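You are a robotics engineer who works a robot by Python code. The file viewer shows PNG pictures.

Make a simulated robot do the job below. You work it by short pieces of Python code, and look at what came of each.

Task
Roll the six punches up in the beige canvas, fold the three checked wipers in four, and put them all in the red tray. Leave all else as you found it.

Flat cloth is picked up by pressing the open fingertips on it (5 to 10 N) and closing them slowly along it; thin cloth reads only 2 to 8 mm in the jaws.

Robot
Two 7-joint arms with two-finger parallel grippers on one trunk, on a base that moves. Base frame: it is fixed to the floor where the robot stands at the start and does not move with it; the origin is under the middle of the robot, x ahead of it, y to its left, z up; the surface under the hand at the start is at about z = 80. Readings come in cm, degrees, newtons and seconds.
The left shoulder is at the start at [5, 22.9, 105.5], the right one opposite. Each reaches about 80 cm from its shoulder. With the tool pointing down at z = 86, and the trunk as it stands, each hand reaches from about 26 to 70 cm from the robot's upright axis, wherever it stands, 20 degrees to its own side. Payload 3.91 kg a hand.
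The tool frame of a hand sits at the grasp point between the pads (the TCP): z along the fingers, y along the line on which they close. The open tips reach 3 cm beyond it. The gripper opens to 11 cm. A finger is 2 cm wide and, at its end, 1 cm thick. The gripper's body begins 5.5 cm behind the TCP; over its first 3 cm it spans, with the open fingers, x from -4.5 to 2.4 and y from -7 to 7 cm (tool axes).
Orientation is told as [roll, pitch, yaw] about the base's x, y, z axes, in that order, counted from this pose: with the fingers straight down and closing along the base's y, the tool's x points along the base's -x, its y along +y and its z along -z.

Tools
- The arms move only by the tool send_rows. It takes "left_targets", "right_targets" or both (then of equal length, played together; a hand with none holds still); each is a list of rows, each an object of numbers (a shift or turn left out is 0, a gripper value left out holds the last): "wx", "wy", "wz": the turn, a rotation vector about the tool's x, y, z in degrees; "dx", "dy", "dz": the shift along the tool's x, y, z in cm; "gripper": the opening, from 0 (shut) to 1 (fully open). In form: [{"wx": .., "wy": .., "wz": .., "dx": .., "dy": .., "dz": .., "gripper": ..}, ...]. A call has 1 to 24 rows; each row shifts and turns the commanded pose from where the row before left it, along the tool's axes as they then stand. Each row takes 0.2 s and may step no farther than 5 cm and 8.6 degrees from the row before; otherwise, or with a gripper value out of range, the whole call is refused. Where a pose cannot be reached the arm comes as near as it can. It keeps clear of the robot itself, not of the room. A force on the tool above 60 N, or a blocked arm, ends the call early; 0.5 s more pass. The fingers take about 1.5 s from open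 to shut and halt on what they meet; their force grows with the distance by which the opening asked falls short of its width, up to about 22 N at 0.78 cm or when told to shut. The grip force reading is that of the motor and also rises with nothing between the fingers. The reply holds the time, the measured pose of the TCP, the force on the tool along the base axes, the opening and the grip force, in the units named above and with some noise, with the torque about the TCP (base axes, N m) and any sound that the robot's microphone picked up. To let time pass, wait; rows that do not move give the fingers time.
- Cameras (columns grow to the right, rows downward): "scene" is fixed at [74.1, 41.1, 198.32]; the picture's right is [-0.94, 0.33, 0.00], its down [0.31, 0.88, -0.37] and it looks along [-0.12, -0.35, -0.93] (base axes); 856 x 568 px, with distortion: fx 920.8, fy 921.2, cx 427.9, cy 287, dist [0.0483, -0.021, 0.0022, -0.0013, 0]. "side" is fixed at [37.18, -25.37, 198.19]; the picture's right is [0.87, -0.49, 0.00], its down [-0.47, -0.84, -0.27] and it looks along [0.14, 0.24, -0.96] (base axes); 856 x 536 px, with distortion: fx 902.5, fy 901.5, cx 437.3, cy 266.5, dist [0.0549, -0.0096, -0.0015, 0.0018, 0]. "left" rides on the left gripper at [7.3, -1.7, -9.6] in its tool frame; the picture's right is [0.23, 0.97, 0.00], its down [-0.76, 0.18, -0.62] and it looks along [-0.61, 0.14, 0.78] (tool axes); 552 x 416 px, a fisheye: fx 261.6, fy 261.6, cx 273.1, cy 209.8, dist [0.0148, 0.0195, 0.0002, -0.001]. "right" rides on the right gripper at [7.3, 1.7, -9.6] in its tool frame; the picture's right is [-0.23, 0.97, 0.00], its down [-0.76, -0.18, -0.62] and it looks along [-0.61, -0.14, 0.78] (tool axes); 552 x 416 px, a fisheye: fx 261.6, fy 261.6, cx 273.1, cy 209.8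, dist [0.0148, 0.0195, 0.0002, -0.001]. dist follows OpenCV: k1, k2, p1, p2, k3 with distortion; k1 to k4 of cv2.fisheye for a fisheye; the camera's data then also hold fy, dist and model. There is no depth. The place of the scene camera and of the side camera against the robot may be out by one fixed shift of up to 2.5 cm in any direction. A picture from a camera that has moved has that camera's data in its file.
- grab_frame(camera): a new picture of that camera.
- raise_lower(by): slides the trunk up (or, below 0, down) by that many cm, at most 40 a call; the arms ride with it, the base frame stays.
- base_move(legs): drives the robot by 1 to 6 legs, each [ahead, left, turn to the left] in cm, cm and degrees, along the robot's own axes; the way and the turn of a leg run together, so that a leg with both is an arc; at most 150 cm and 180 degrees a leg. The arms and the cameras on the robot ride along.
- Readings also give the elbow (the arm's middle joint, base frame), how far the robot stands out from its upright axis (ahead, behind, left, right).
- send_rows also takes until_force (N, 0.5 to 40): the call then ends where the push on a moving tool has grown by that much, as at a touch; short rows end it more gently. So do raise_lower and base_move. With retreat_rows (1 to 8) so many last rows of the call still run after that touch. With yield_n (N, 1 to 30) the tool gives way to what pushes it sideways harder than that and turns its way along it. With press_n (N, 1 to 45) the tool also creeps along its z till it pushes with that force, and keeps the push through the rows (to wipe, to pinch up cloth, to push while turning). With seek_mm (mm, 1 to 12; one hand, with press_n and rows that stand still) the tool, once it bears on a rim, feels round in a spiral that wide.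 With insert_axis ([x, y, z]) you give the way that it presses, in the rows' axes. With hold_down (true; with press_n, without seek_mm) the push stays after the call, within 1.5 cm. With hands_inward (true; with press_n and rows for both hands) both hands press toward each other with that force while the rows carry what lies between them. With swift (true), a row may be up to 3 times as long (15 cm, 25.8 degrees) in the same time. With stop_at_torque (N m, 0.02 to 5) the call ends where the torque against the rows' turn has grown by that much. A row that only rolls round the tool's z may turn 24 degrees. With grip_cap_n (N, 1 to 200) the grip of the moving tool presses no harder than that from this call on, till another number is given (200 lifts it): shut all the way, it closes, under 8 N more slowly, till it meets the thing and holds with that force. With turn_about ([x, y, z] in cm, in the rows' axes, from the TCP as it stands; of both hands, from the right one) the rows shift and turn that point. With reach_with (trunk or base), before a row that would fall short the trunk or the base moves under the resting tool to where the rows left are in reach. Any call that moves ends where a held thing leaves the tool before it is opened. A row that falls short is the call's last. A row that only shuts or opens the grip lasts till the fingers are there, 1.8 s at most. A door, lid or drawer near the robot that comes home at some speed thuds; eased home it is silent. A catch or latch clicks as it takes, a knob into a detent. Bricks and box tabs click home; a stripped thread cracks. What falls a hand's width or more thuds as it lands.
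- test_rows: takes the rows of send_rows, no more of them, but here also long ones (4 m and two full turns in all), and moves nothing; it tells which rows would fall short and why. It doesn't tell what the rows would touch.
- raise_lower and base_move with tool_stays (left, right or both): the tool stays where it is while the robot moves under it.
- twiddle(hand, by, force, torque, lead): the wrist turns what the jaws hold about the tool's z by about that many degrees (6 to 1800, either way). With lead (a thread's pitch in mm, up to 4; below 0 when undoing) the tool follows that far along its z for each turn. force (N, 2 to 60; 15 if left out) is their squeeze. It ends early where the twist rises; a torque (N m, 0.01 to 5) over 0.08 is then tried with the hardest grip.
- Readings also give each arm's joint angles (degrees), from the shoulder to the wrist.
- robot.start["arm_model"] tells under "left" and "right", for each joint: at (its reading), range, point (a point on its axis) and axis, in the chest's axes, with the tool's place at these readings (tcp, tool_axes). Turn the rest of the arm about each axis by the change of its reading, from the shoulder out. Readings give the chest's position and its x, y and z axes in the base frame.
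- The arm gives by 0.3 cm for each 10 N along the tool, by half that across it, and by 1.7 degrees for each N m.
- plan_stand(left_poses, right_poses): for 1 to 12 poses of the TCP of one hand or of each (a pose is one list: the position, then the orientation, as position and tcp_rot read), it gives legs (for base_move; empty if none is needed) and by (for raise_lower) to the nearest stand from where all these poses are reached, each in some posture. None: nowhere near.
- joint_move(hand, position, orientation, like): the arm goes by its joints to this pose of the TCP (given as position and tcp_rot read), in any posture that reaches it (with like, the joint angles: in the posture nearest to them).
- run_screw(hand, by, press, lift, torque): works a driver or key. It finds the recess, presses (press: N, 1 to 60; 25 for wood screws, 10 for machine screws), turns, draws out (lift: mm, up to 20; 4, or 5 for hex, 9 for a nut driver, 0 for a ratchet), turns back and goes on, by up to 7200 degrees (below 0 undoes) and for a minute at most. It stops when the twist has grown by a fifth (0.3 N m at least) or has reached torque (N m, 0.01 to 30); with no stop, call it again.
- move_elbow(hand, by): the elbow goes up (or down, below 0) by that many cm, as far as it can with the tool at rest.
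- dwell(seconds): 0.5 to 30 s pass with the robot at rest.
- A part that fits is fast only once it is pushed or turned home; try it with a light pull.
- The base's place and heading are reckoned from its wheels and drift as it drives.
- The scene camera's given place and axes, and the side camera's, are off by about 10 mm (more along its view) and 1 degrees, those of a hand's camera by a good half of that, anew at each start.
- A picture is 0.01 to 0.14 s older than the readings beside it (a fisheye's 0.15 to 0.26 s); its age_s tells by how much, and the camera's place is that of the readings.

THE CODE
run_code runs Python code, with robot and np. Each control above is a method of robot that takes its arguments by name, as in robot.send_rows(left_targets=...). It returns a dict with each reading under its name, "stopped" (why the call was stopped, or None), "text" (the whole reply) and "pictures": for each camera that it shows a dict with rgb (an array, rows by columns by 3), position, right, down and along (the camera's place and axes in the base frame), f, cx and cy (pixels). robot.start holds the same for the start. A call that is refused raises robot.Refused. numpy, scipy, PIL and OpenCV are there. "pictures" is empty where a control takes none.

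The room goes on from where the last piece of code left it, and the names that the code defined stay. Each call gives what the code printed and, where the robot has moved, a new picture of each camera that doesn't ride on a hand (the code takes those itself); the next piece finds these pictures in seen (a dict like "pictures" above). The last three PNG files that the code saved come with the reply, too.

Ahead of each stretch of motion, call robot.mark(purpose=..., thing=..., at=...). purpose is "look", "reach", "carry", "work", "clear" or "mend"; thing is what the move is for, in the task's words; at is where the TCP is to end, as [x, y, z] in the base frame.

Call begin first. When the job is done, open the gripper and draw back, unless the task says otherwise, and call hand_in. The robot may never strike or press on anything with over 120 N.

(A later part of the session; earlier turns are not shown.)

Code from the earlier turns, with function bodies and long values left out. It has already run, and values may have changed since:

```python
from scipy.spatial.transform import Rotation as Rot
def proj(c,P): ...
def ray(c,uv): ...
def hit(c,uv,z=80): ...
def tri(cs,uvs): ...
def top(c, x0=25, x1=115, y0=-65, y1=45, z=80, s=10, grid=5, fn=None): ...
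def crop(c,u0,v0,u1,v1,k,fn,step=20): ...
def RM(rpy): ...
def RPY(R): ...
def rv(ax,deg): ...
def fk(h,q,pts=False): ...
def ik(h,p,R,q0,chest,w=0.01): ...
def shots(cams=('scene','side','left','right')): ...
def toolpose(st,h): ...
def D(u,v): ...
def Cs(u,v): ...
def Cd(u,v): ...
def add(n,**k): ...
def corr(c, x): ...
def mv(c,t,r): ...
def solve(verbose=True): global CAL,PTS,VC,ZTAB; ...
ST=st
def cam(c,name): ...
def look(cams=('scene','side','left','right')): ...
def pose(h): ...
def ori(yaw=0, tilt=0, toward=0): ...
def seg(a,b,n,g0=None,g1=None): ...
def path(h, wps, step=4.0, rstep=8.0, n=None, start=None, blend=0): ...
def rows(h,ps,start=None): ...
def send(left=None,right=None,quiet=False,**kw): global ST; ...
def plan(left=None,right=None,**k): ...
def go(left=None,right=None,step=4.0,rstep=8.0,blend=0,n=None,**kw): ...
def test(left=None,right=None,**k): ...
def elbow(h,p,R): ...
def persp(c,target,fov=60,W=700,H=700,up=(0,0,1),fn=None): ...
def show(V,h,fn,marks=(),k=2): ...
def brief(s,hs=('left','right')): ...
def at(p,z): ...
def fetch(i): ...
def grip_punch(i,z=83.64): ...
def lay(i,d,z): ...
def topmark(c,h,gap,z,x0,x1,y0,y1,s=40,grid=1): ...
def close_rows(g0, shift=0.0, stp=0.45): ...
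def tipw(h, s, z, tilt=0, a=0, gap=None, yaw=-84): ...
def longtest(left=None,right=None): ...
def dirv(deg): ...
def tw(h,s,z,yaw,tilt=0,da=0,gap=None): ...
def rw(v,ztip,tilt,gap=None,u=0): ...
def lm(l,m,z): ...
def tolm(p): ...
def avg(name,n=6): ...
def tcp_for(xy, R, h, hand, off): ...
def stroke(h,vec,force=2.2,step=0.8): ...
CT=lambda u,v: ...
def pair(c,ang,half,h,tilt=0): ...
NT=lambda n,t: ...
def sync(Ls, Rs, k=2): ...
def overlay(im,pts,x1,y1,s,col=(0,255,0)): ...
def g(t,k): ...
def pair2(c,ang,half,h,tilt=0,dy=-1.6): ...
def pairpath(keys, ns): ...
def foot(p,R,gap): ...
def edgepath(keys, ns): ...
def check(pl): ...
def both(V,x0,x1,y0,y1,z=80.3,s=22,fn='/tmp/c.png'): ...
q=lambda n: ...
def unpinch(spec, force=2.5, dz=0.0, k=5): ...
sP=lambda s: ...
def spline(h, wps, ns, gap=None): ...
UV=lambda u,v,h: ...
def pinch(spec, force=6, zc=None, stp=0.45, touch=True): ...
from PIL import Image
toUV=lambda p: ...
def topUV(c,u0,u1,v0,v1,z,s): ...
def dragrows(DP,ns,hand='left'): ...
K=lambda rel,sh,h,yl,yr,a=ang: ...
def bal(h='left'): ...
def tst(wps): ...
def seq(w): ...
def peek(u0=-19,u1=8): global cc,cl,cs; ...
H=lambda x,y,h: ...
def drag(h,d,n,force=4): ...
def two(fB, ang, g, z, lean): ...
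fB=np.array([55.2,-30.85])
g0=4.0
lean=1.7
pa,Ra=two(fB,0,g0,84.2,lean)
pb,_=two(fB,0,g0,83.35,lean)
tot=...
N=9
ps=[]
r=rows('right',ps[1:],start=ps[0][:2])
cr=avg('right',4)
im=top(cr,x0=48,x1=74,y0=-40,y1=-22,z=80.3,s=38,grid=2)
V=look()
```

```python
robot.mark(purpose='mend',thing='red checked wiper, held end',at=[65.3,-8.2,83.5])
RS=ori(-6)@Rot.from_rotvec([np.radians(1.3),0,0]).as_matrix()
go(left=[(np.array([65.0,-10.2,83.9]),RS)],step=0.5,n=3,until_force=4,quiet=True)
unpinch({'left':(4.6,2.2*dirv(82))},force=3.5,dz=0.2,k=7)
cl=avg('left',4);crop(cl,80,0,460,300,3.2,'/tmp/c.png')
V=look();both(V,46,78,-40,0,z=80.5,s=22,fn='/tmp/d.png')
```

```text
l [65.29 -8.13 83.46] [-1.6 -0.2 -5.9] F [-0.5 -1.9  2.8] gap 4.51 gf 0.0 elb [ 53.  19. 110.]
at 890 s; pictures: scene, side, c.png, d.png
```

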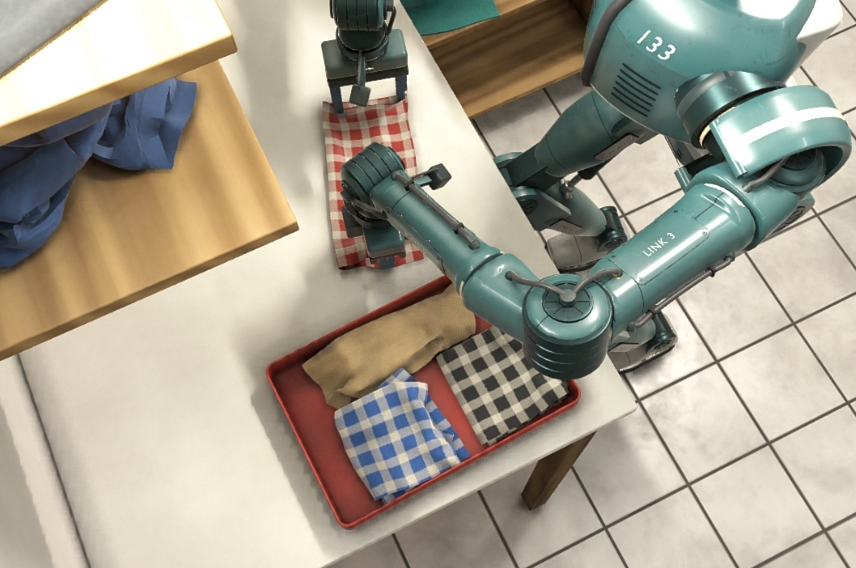

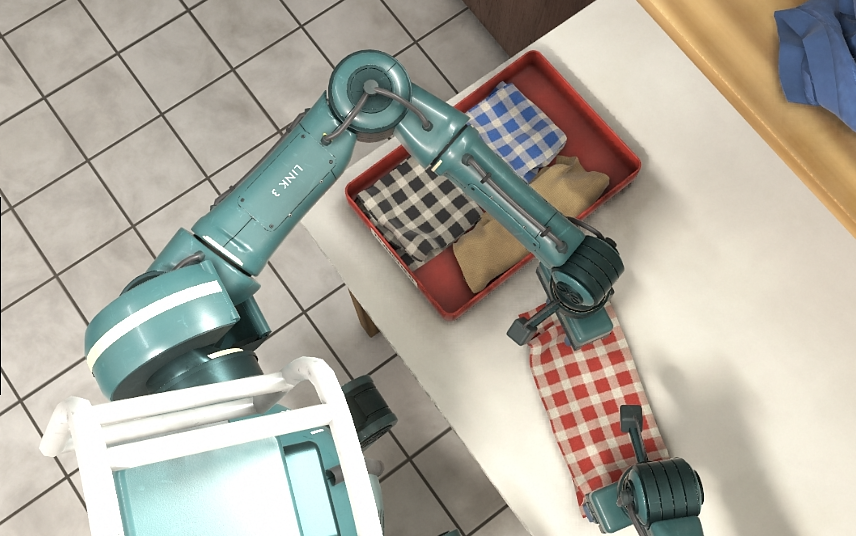

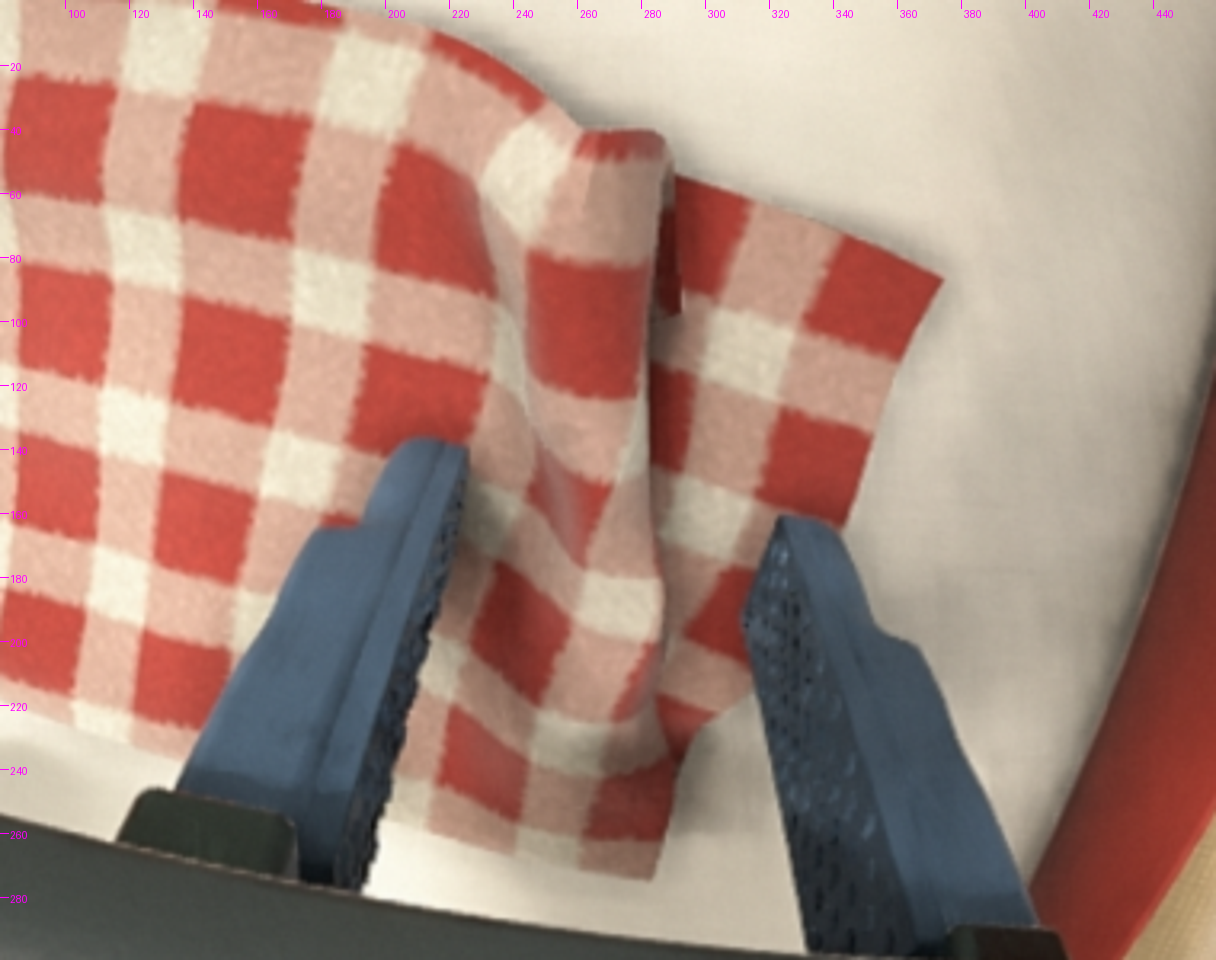

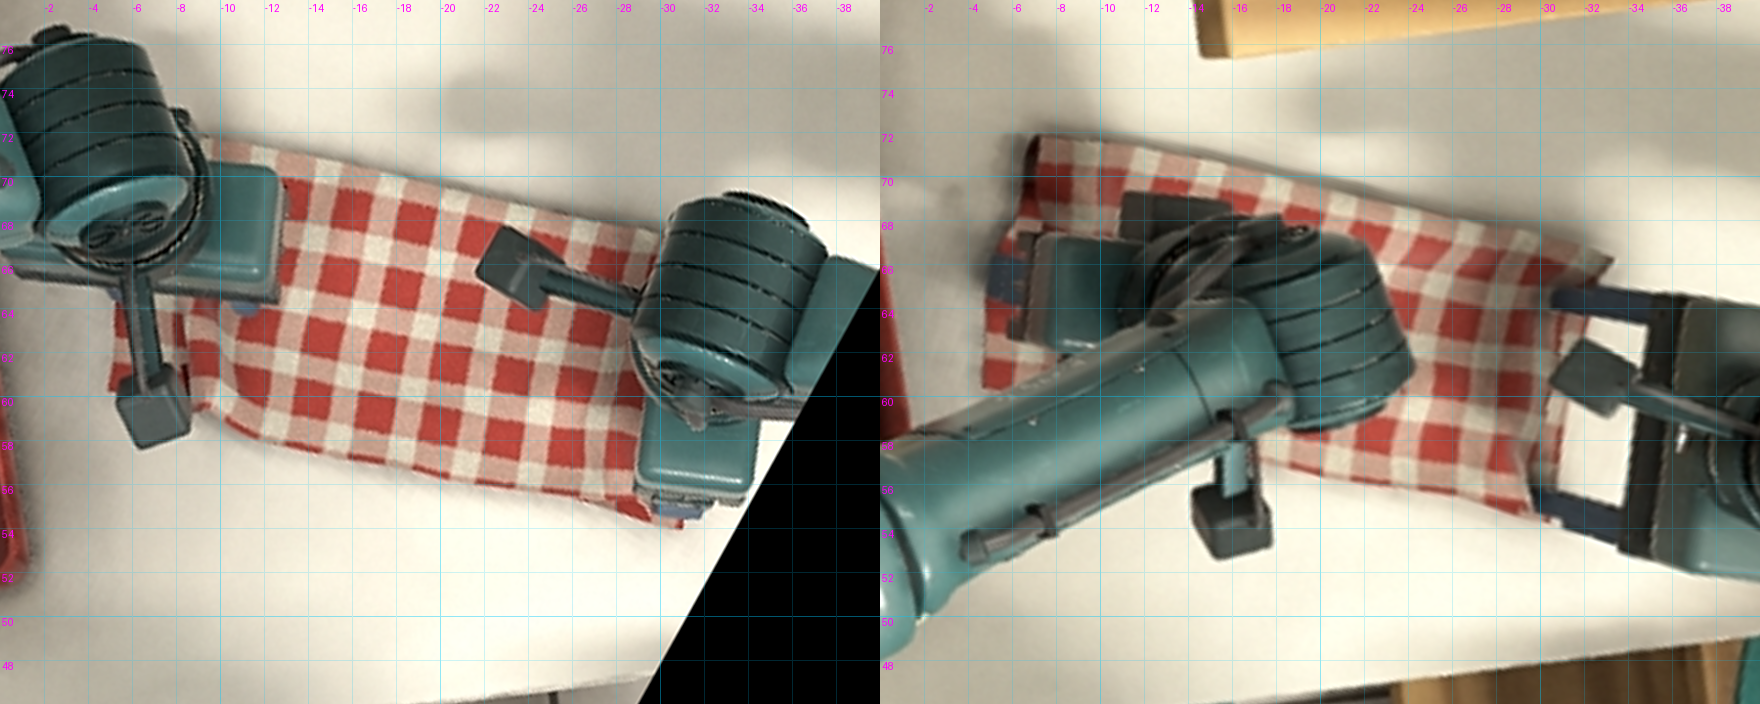

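```python
cS=np.array([61.1,-29.1]);yS=-10.5
pl_,Rl_=pose('left');pr_,Rr_=pose('right')
robot.mark(purpose='reach',thing='red checked wiper, right end of the folded strip',at=[61.1,-29.1,86.3])
l=spline('left',[(pl_+[0,0,3.2],Rl_),(np.array([64.6,-12,89.]),ori(-7)),(np.array([62.6,-22,88.8]),ori(-9)),(at(cS,86.3),ori(yS))],[4,4,4,4])
r=spline('right',[(pr_+[0,-0.3,2.5],Rr_),(np.array([57.5,-40,91.5]),ori(-103)),(np.array([54,-50,95.]),ori(-112))],[3,4,5])
r=r+[{}]*(len(l)-len(r))
if check({'left':l,'right':r}): send(left=l+[{}],right=r+[{}])
cl=avg('left',5)
im=top(cl,x0=51,x1=72,y0=-38,y1=-16,z=80.3,s=45,grid=2)
im=overlay(im,foot(at(cS,83.4),ori(yS),4.5),72,-16,45);Image.fromarray(im).save('/tmp/c.png')
V=look();both(V,48,78,-40,0,z=80.5,s=22,fn='/tmp/d.png')
```

```text
every row is in reach
  l [ 61.06 -29.07  86.14] [  0.2   0.2 -10.3] F [-0.5 -0.2 -0.2] gap 4.55 gf 0.0 elb [ 54.  -0. 110.]
  r [ 53.89 -49.94  94.93] [   0.2   -0.1 -112.2] F [-0.4 -0.5  0.4] gap 8.03 gf 0.0 elb [ 30. -68. 108.]
at 893 s; pictures: scene, side, c.png, d.png
```

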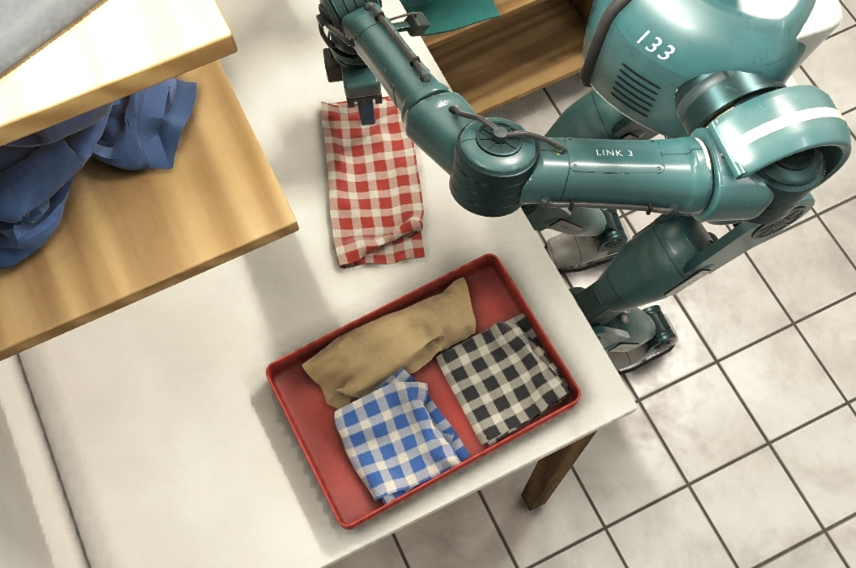

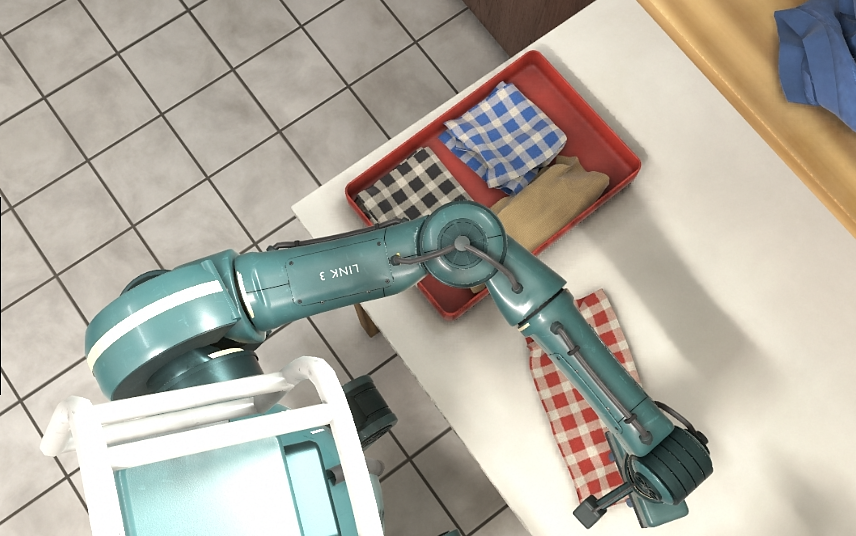

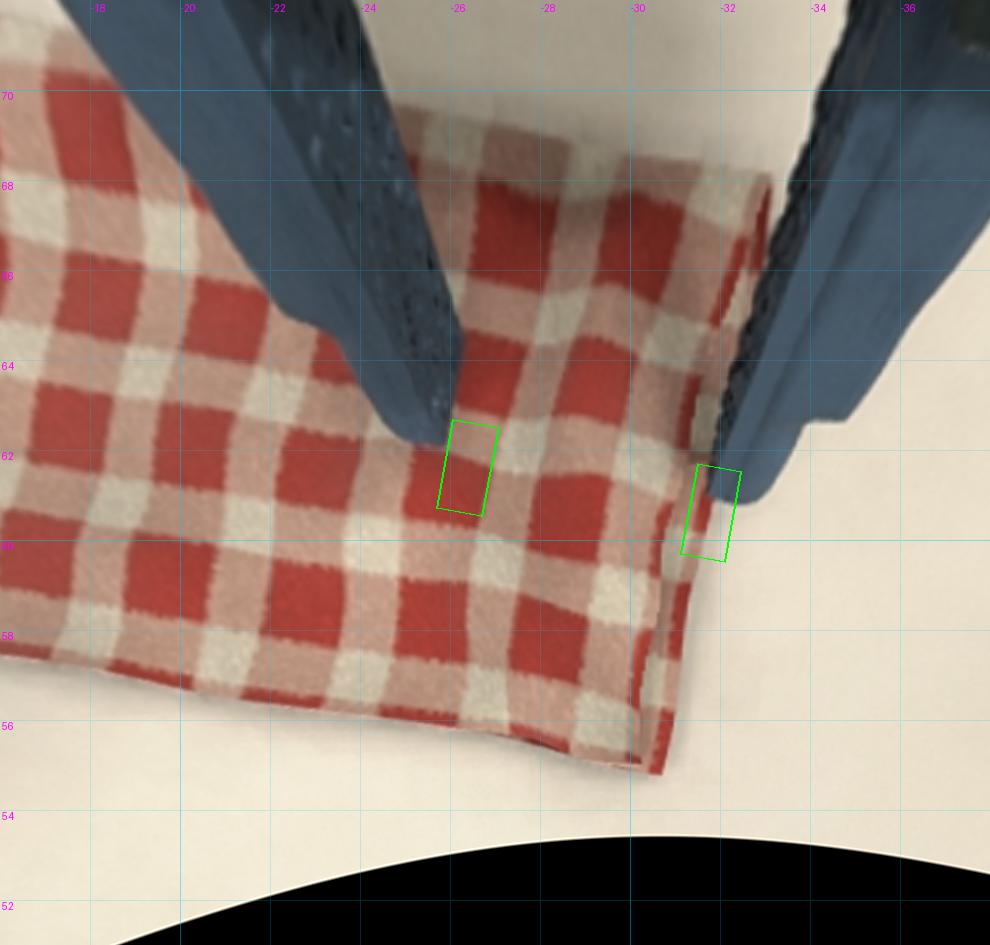

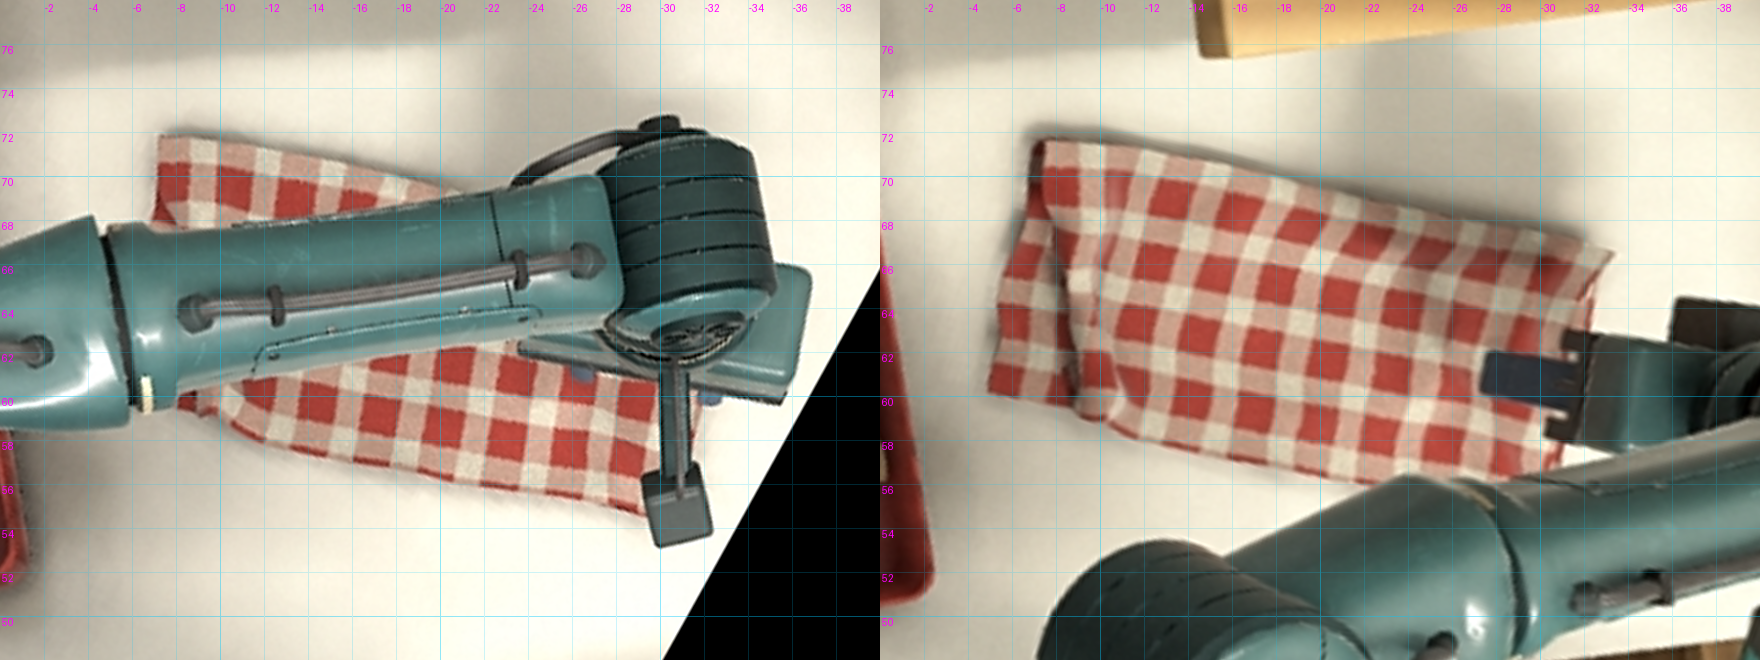

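```python
t0=np.array(ST['left_torque']);f0=np.array(ST['left_force'])
cS=np.array([61.45,-28.9]);RS=ori(yS)@Rot.from_rotvec([np.radians(-1.4),0,0]).as_matrix()
robot.mark(purpose='reach',thing='red checked wiper, right end of the folded strip',at=[61.45,-28.9,83.45])
go(left=[(at(cS,84.8),RS),(at(cS,83.75),RS)],step=0.7,until_force=5,quiet=True)
send(left=[{}]*4,press_n=9,quiet=True);o=bal()
cl=avg('left',5);crop(cl,130,40,420,280,3.8,'/tmp/d.png')
```

```text
F [-0.9  2.4 10.6] offset along tool y (cm) -2.42 [0.9, -0.2, -10.7] [61.54, -28.87, 83.47]
at 896 s; pictures: scene, side, d.png
```

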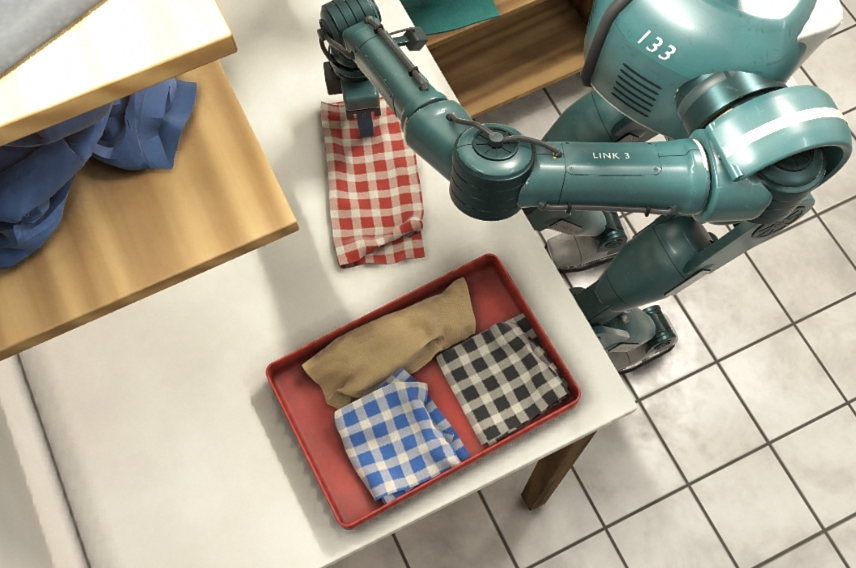

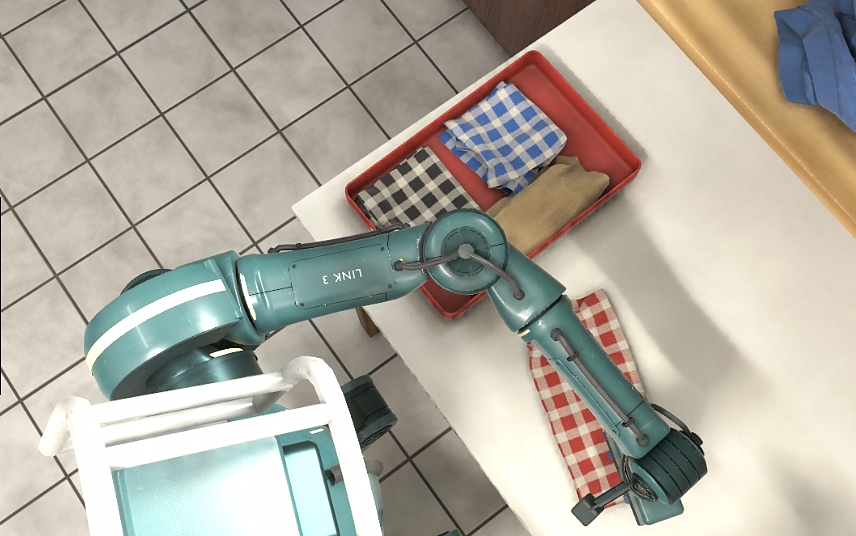

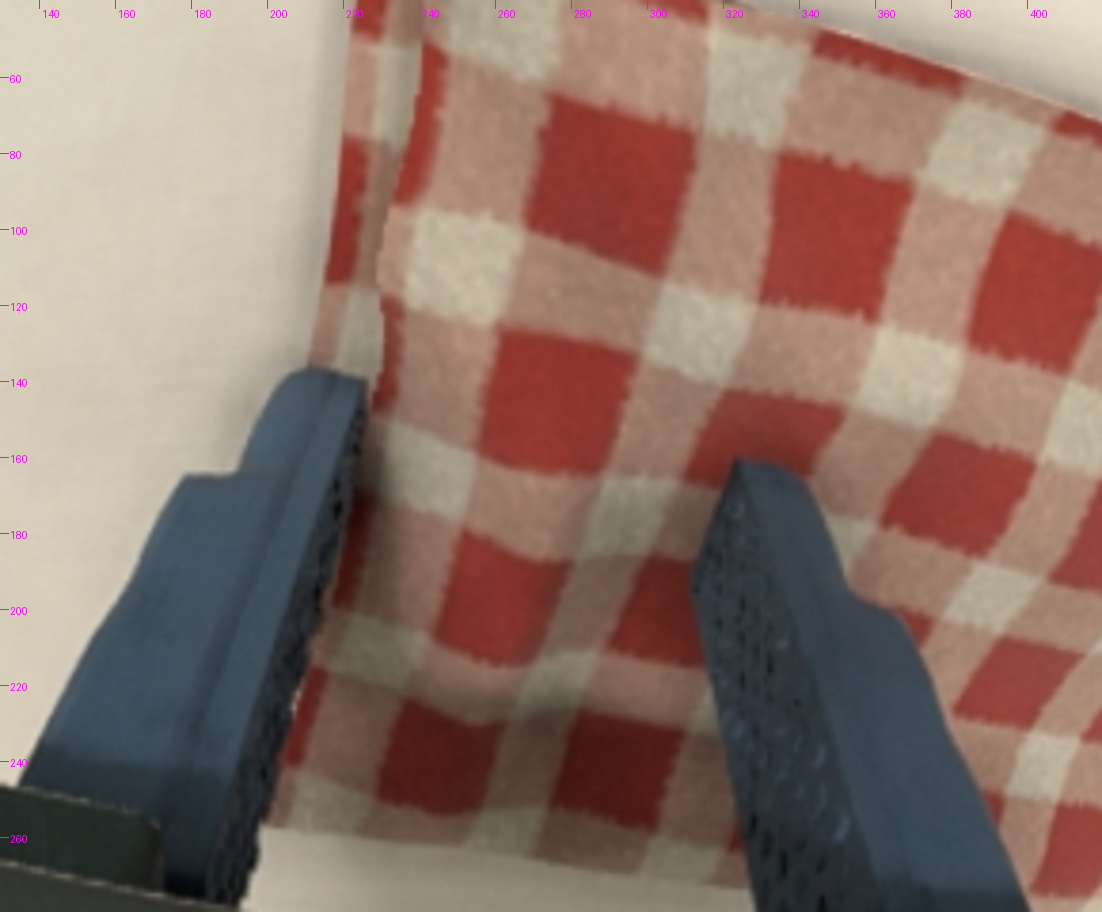

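```python
cS=np.array([61.5,-28.87])+0.3*dirv(-100.5)[:2]
p,R=pose('left')
send(left=rows('left',[(p+[0,0,0.9],RS,None),(at(cS,84.4),RS,None),(at(cS,84.0),RS,None)]),quiet=True)
send(left=[{}]*5,press_n=8,quiet=True);o=bal()
cl=avg('left',5);crop(cl,130,40,420,280,3.8,'/tmp/d.png')
```

```text
F [-0.5  1.   8.8] offset along tool y (cm) -1.32 [1.3, -0.2, -10.7] [61.4, -29.16, 83.41]
at 898 s; pictures: scene, side, d.png
```

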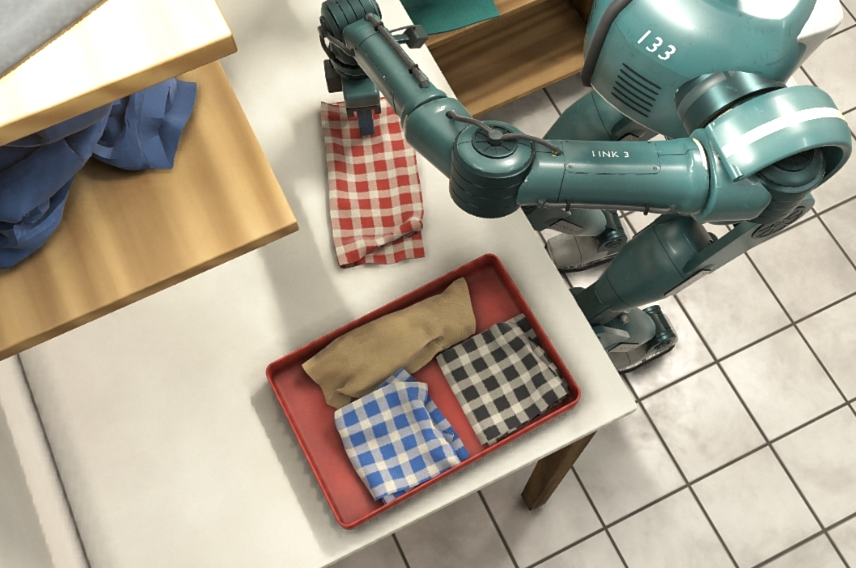

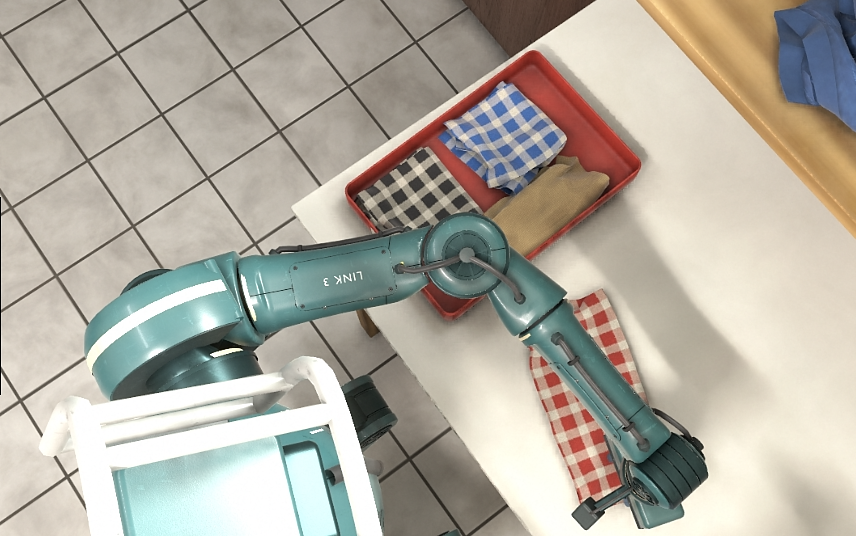

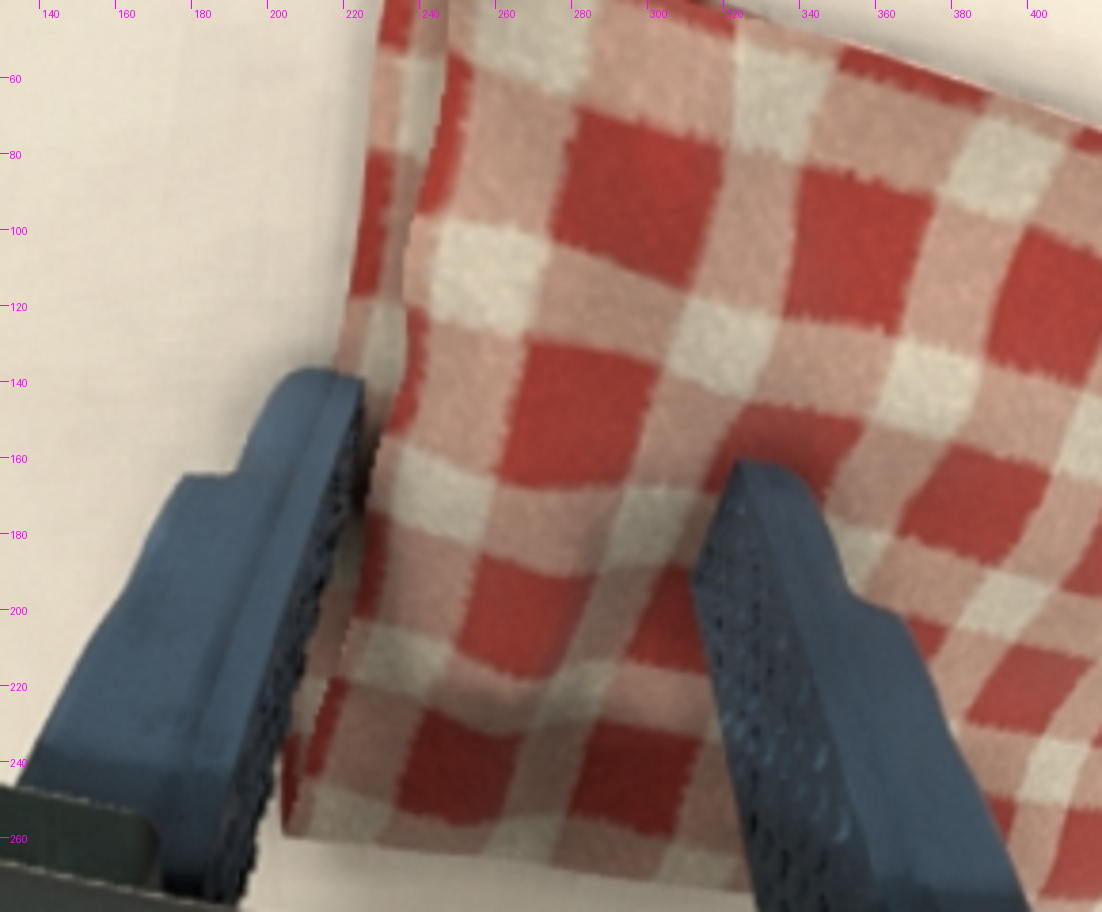

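```python
send(left=[{'wx':0.12},{},{}],press_n=9,quiet=True);o=bal()
R=pose('left')[1];d=R.T@dirv(79.5)
r=[{'gripper':g/11,'dx':float(d[0]*0.225),'dy':float(d[1]*0.225)} for g in (4.05,3.6,3.15)]
send(left=r+[{}],press_n=9);o=bal()
cl=avg('left',4);crop(cl,130,0,420,280,3.5,'/tmp/d.png')
```

```text
F [-0.7  1.1  8.9] offset along tool y (cm) -1.64 [1.3, -0.2, -10.7] [61.4, -29.16, 83.41]
  l [ 61.43 -28.65  83.39] [  1.4  -0.3 -10.8] F [-0.6 -2.5  8.2] gap 3.11 gf 0.8 elb [ 54.  -1. 108.]
F [-0.1 -2.3  8.4] offset along tool y (cm) -1.01 [1.4, -0.3, -10.8] [61.43, -28.65, 83.39]
at 900 s; pictures: scene, side, d.png
```

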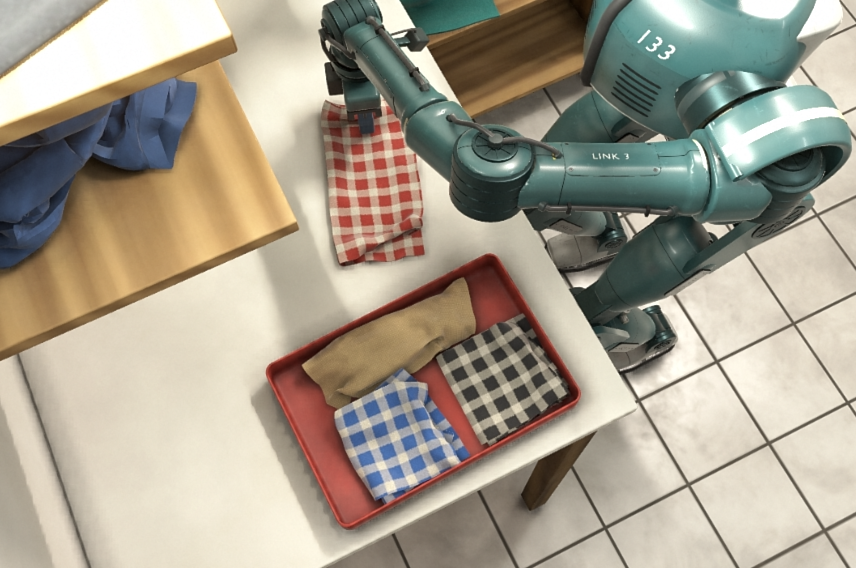

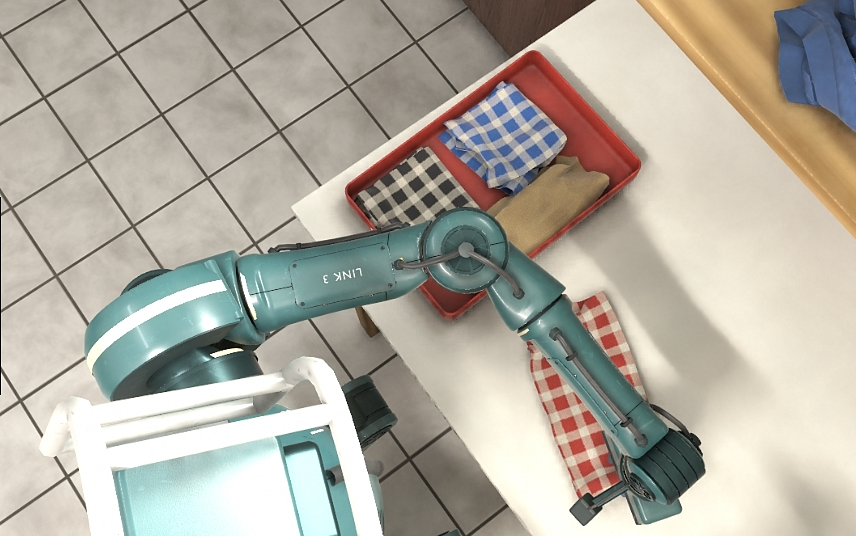

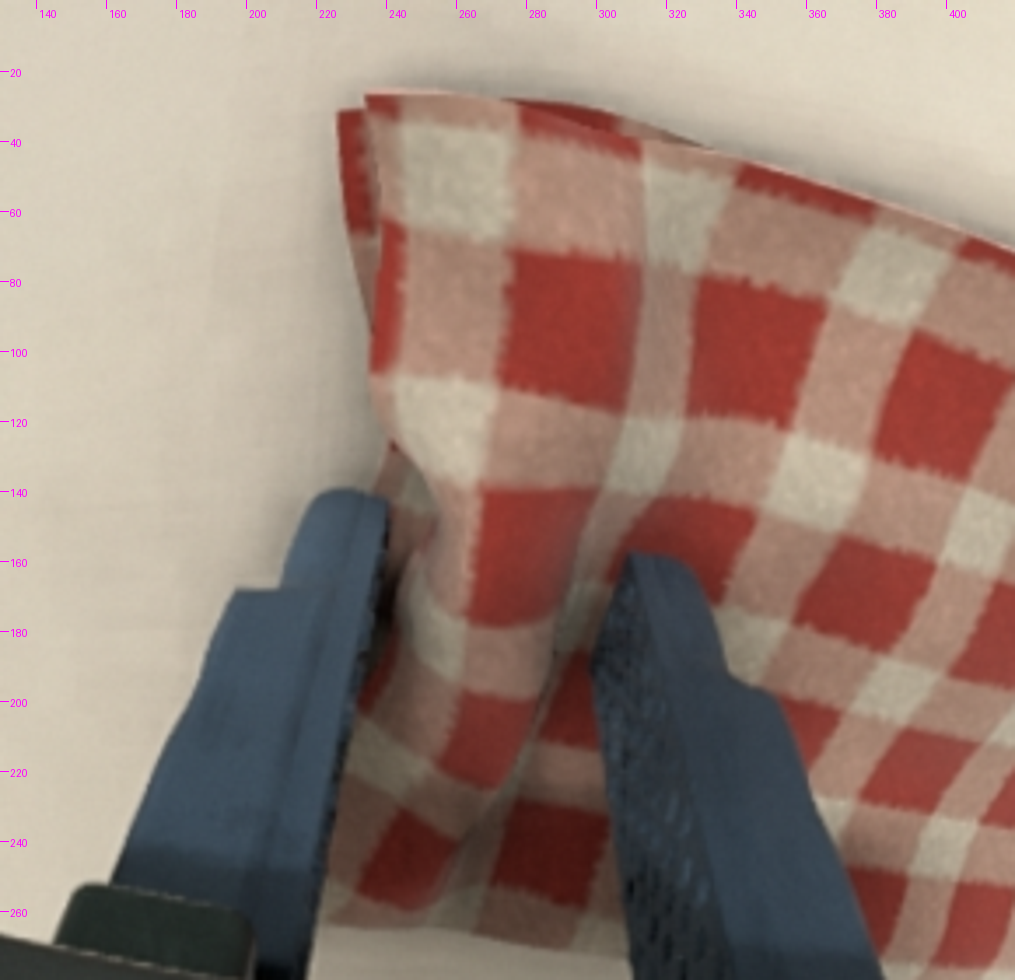

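```python
R=pose('left')[1];d=R.T@dirv(79.5)
sh={'dx':float(d[0]*0.225),'dy':float(d[1]*0.225)}
r=[dict(sh,gripper=g/11) for g in (2.7,2.25,1.8,1.35)]+[dict(sh,gripper=0.0),sh,{},{}]
send(left=r,press_n=8)
if 0.2<ST['left_finger_gap']<0.6:
    p,R=pose('left');e=dirv(79.5)
    robot.mark(purpose='carry',thing='red checked wiper',at=[float(x) for x in p+1.6*e+[0,0,6]])
    send(left=spline('left',[(p+0.2*e+[0,0,1.8],ori(yS)),(p+1.6*e+[0,0,6],ori(yS))],[3,4])+[{}])
cl=avg('left',4);crop(cl,100,0,480,300,3.2,'/tmp/d.png')
V=look();both(V,48,78,-40,0,z=80.5,s=22,fn='/tmp/c.png')
```

```text
l [ 61.72 -27.34  83.42] [  1.5   0.  -10.6] F [-1.5 -2.7  7.9] gap 0.81 gf 10.6 elb [ 54.   1. 108.]
at 901 s; pictures: scene, side, d.png, c.png
```

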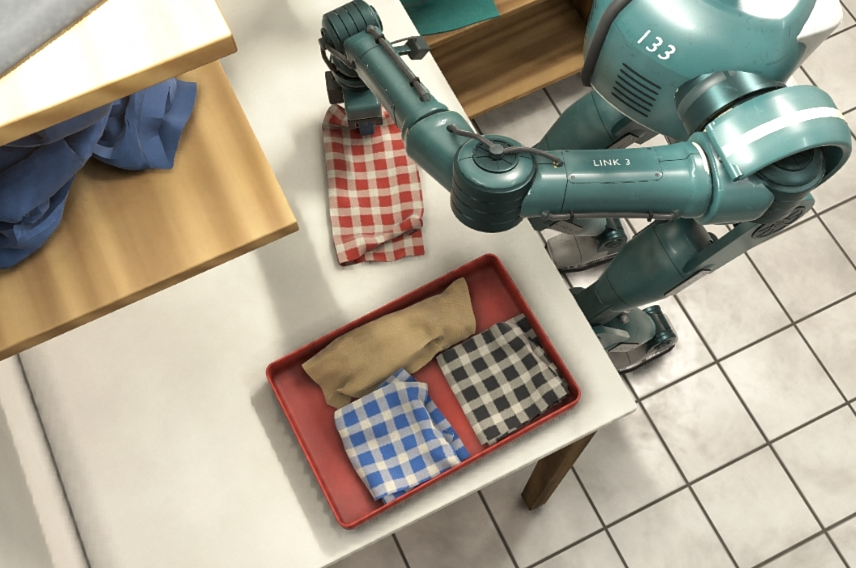

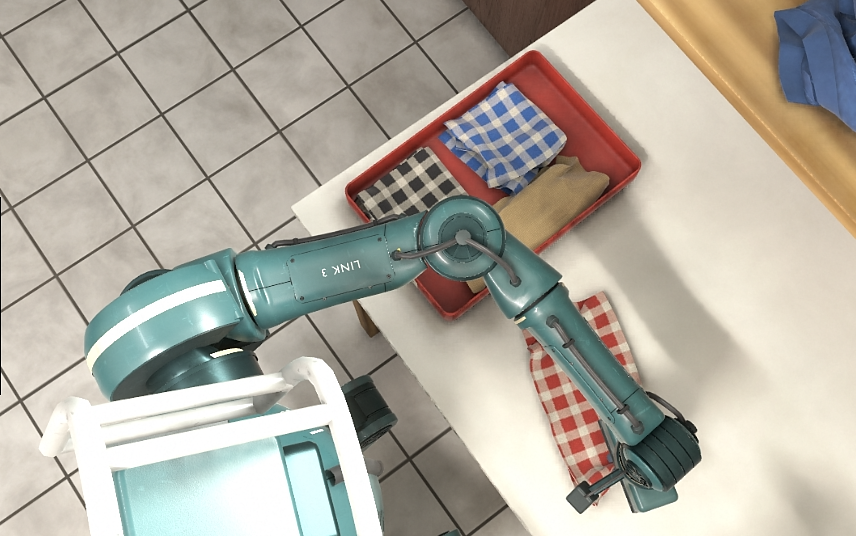

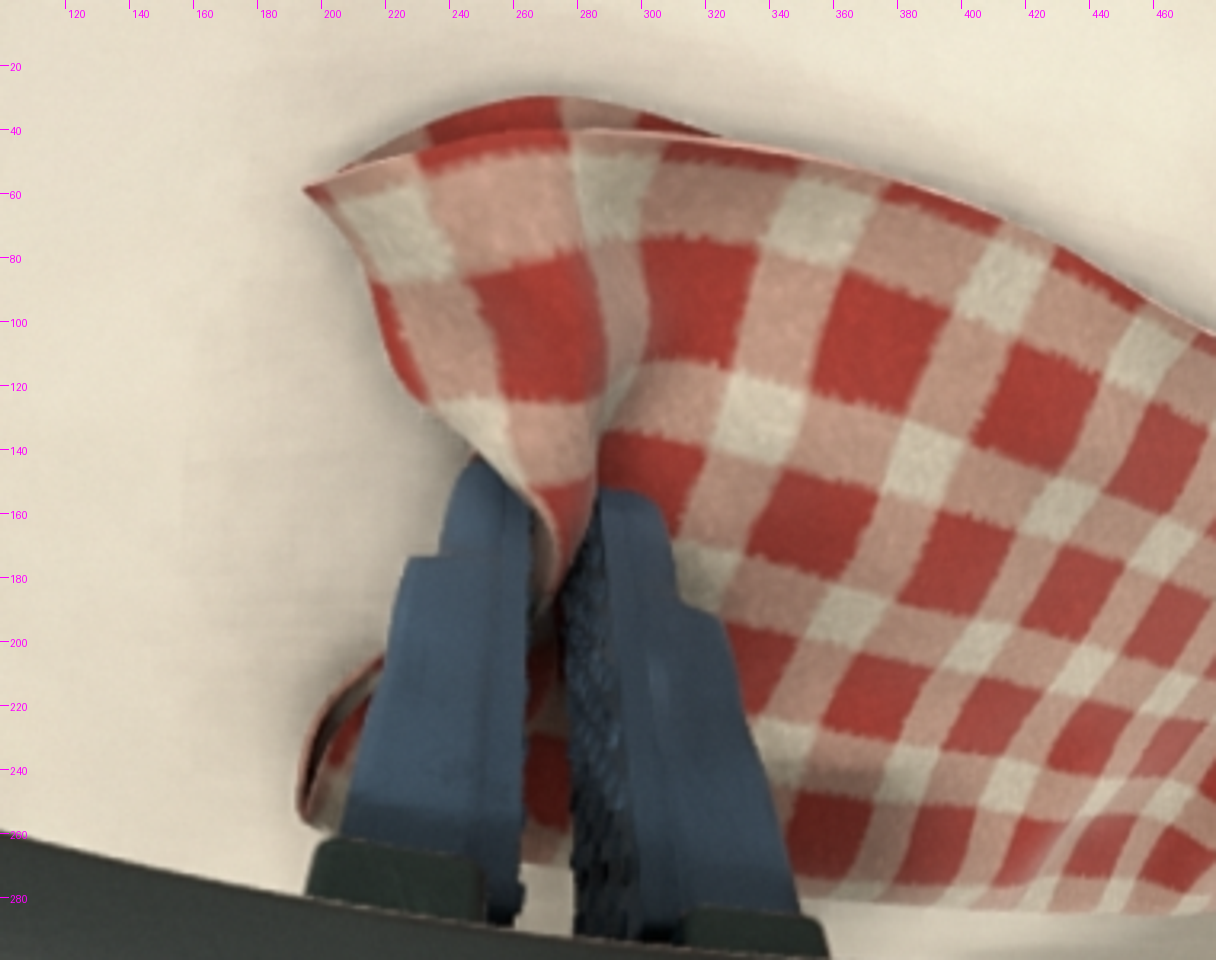

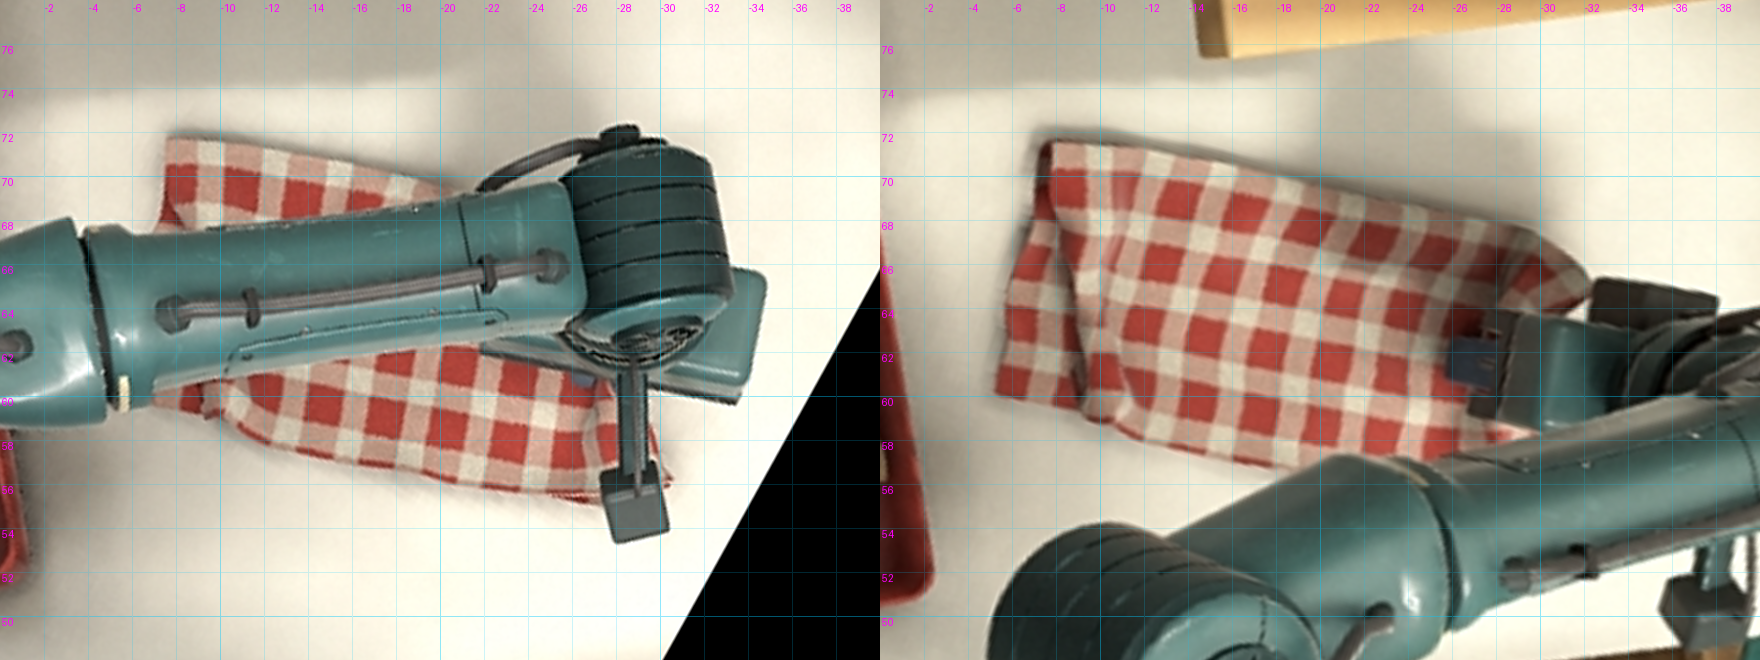

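```python
send(left=[{'gripper':0.1},{},{'gripper':0.0},{},{},{}],press_n=2.5)
cl=avg('left',4);crop(cl,150,0,400,280,3.4,'/tmp/e.png')
```

```text
l [ 61.77 -27.24  83.41] [  1.7  -0.1 -10.6] F [-0.4 -1.4  2.6] gap 0.67 gf 15.4 elb [ 54.   1. 108.]
at 903 s; pictures: scene, side, e.png
```

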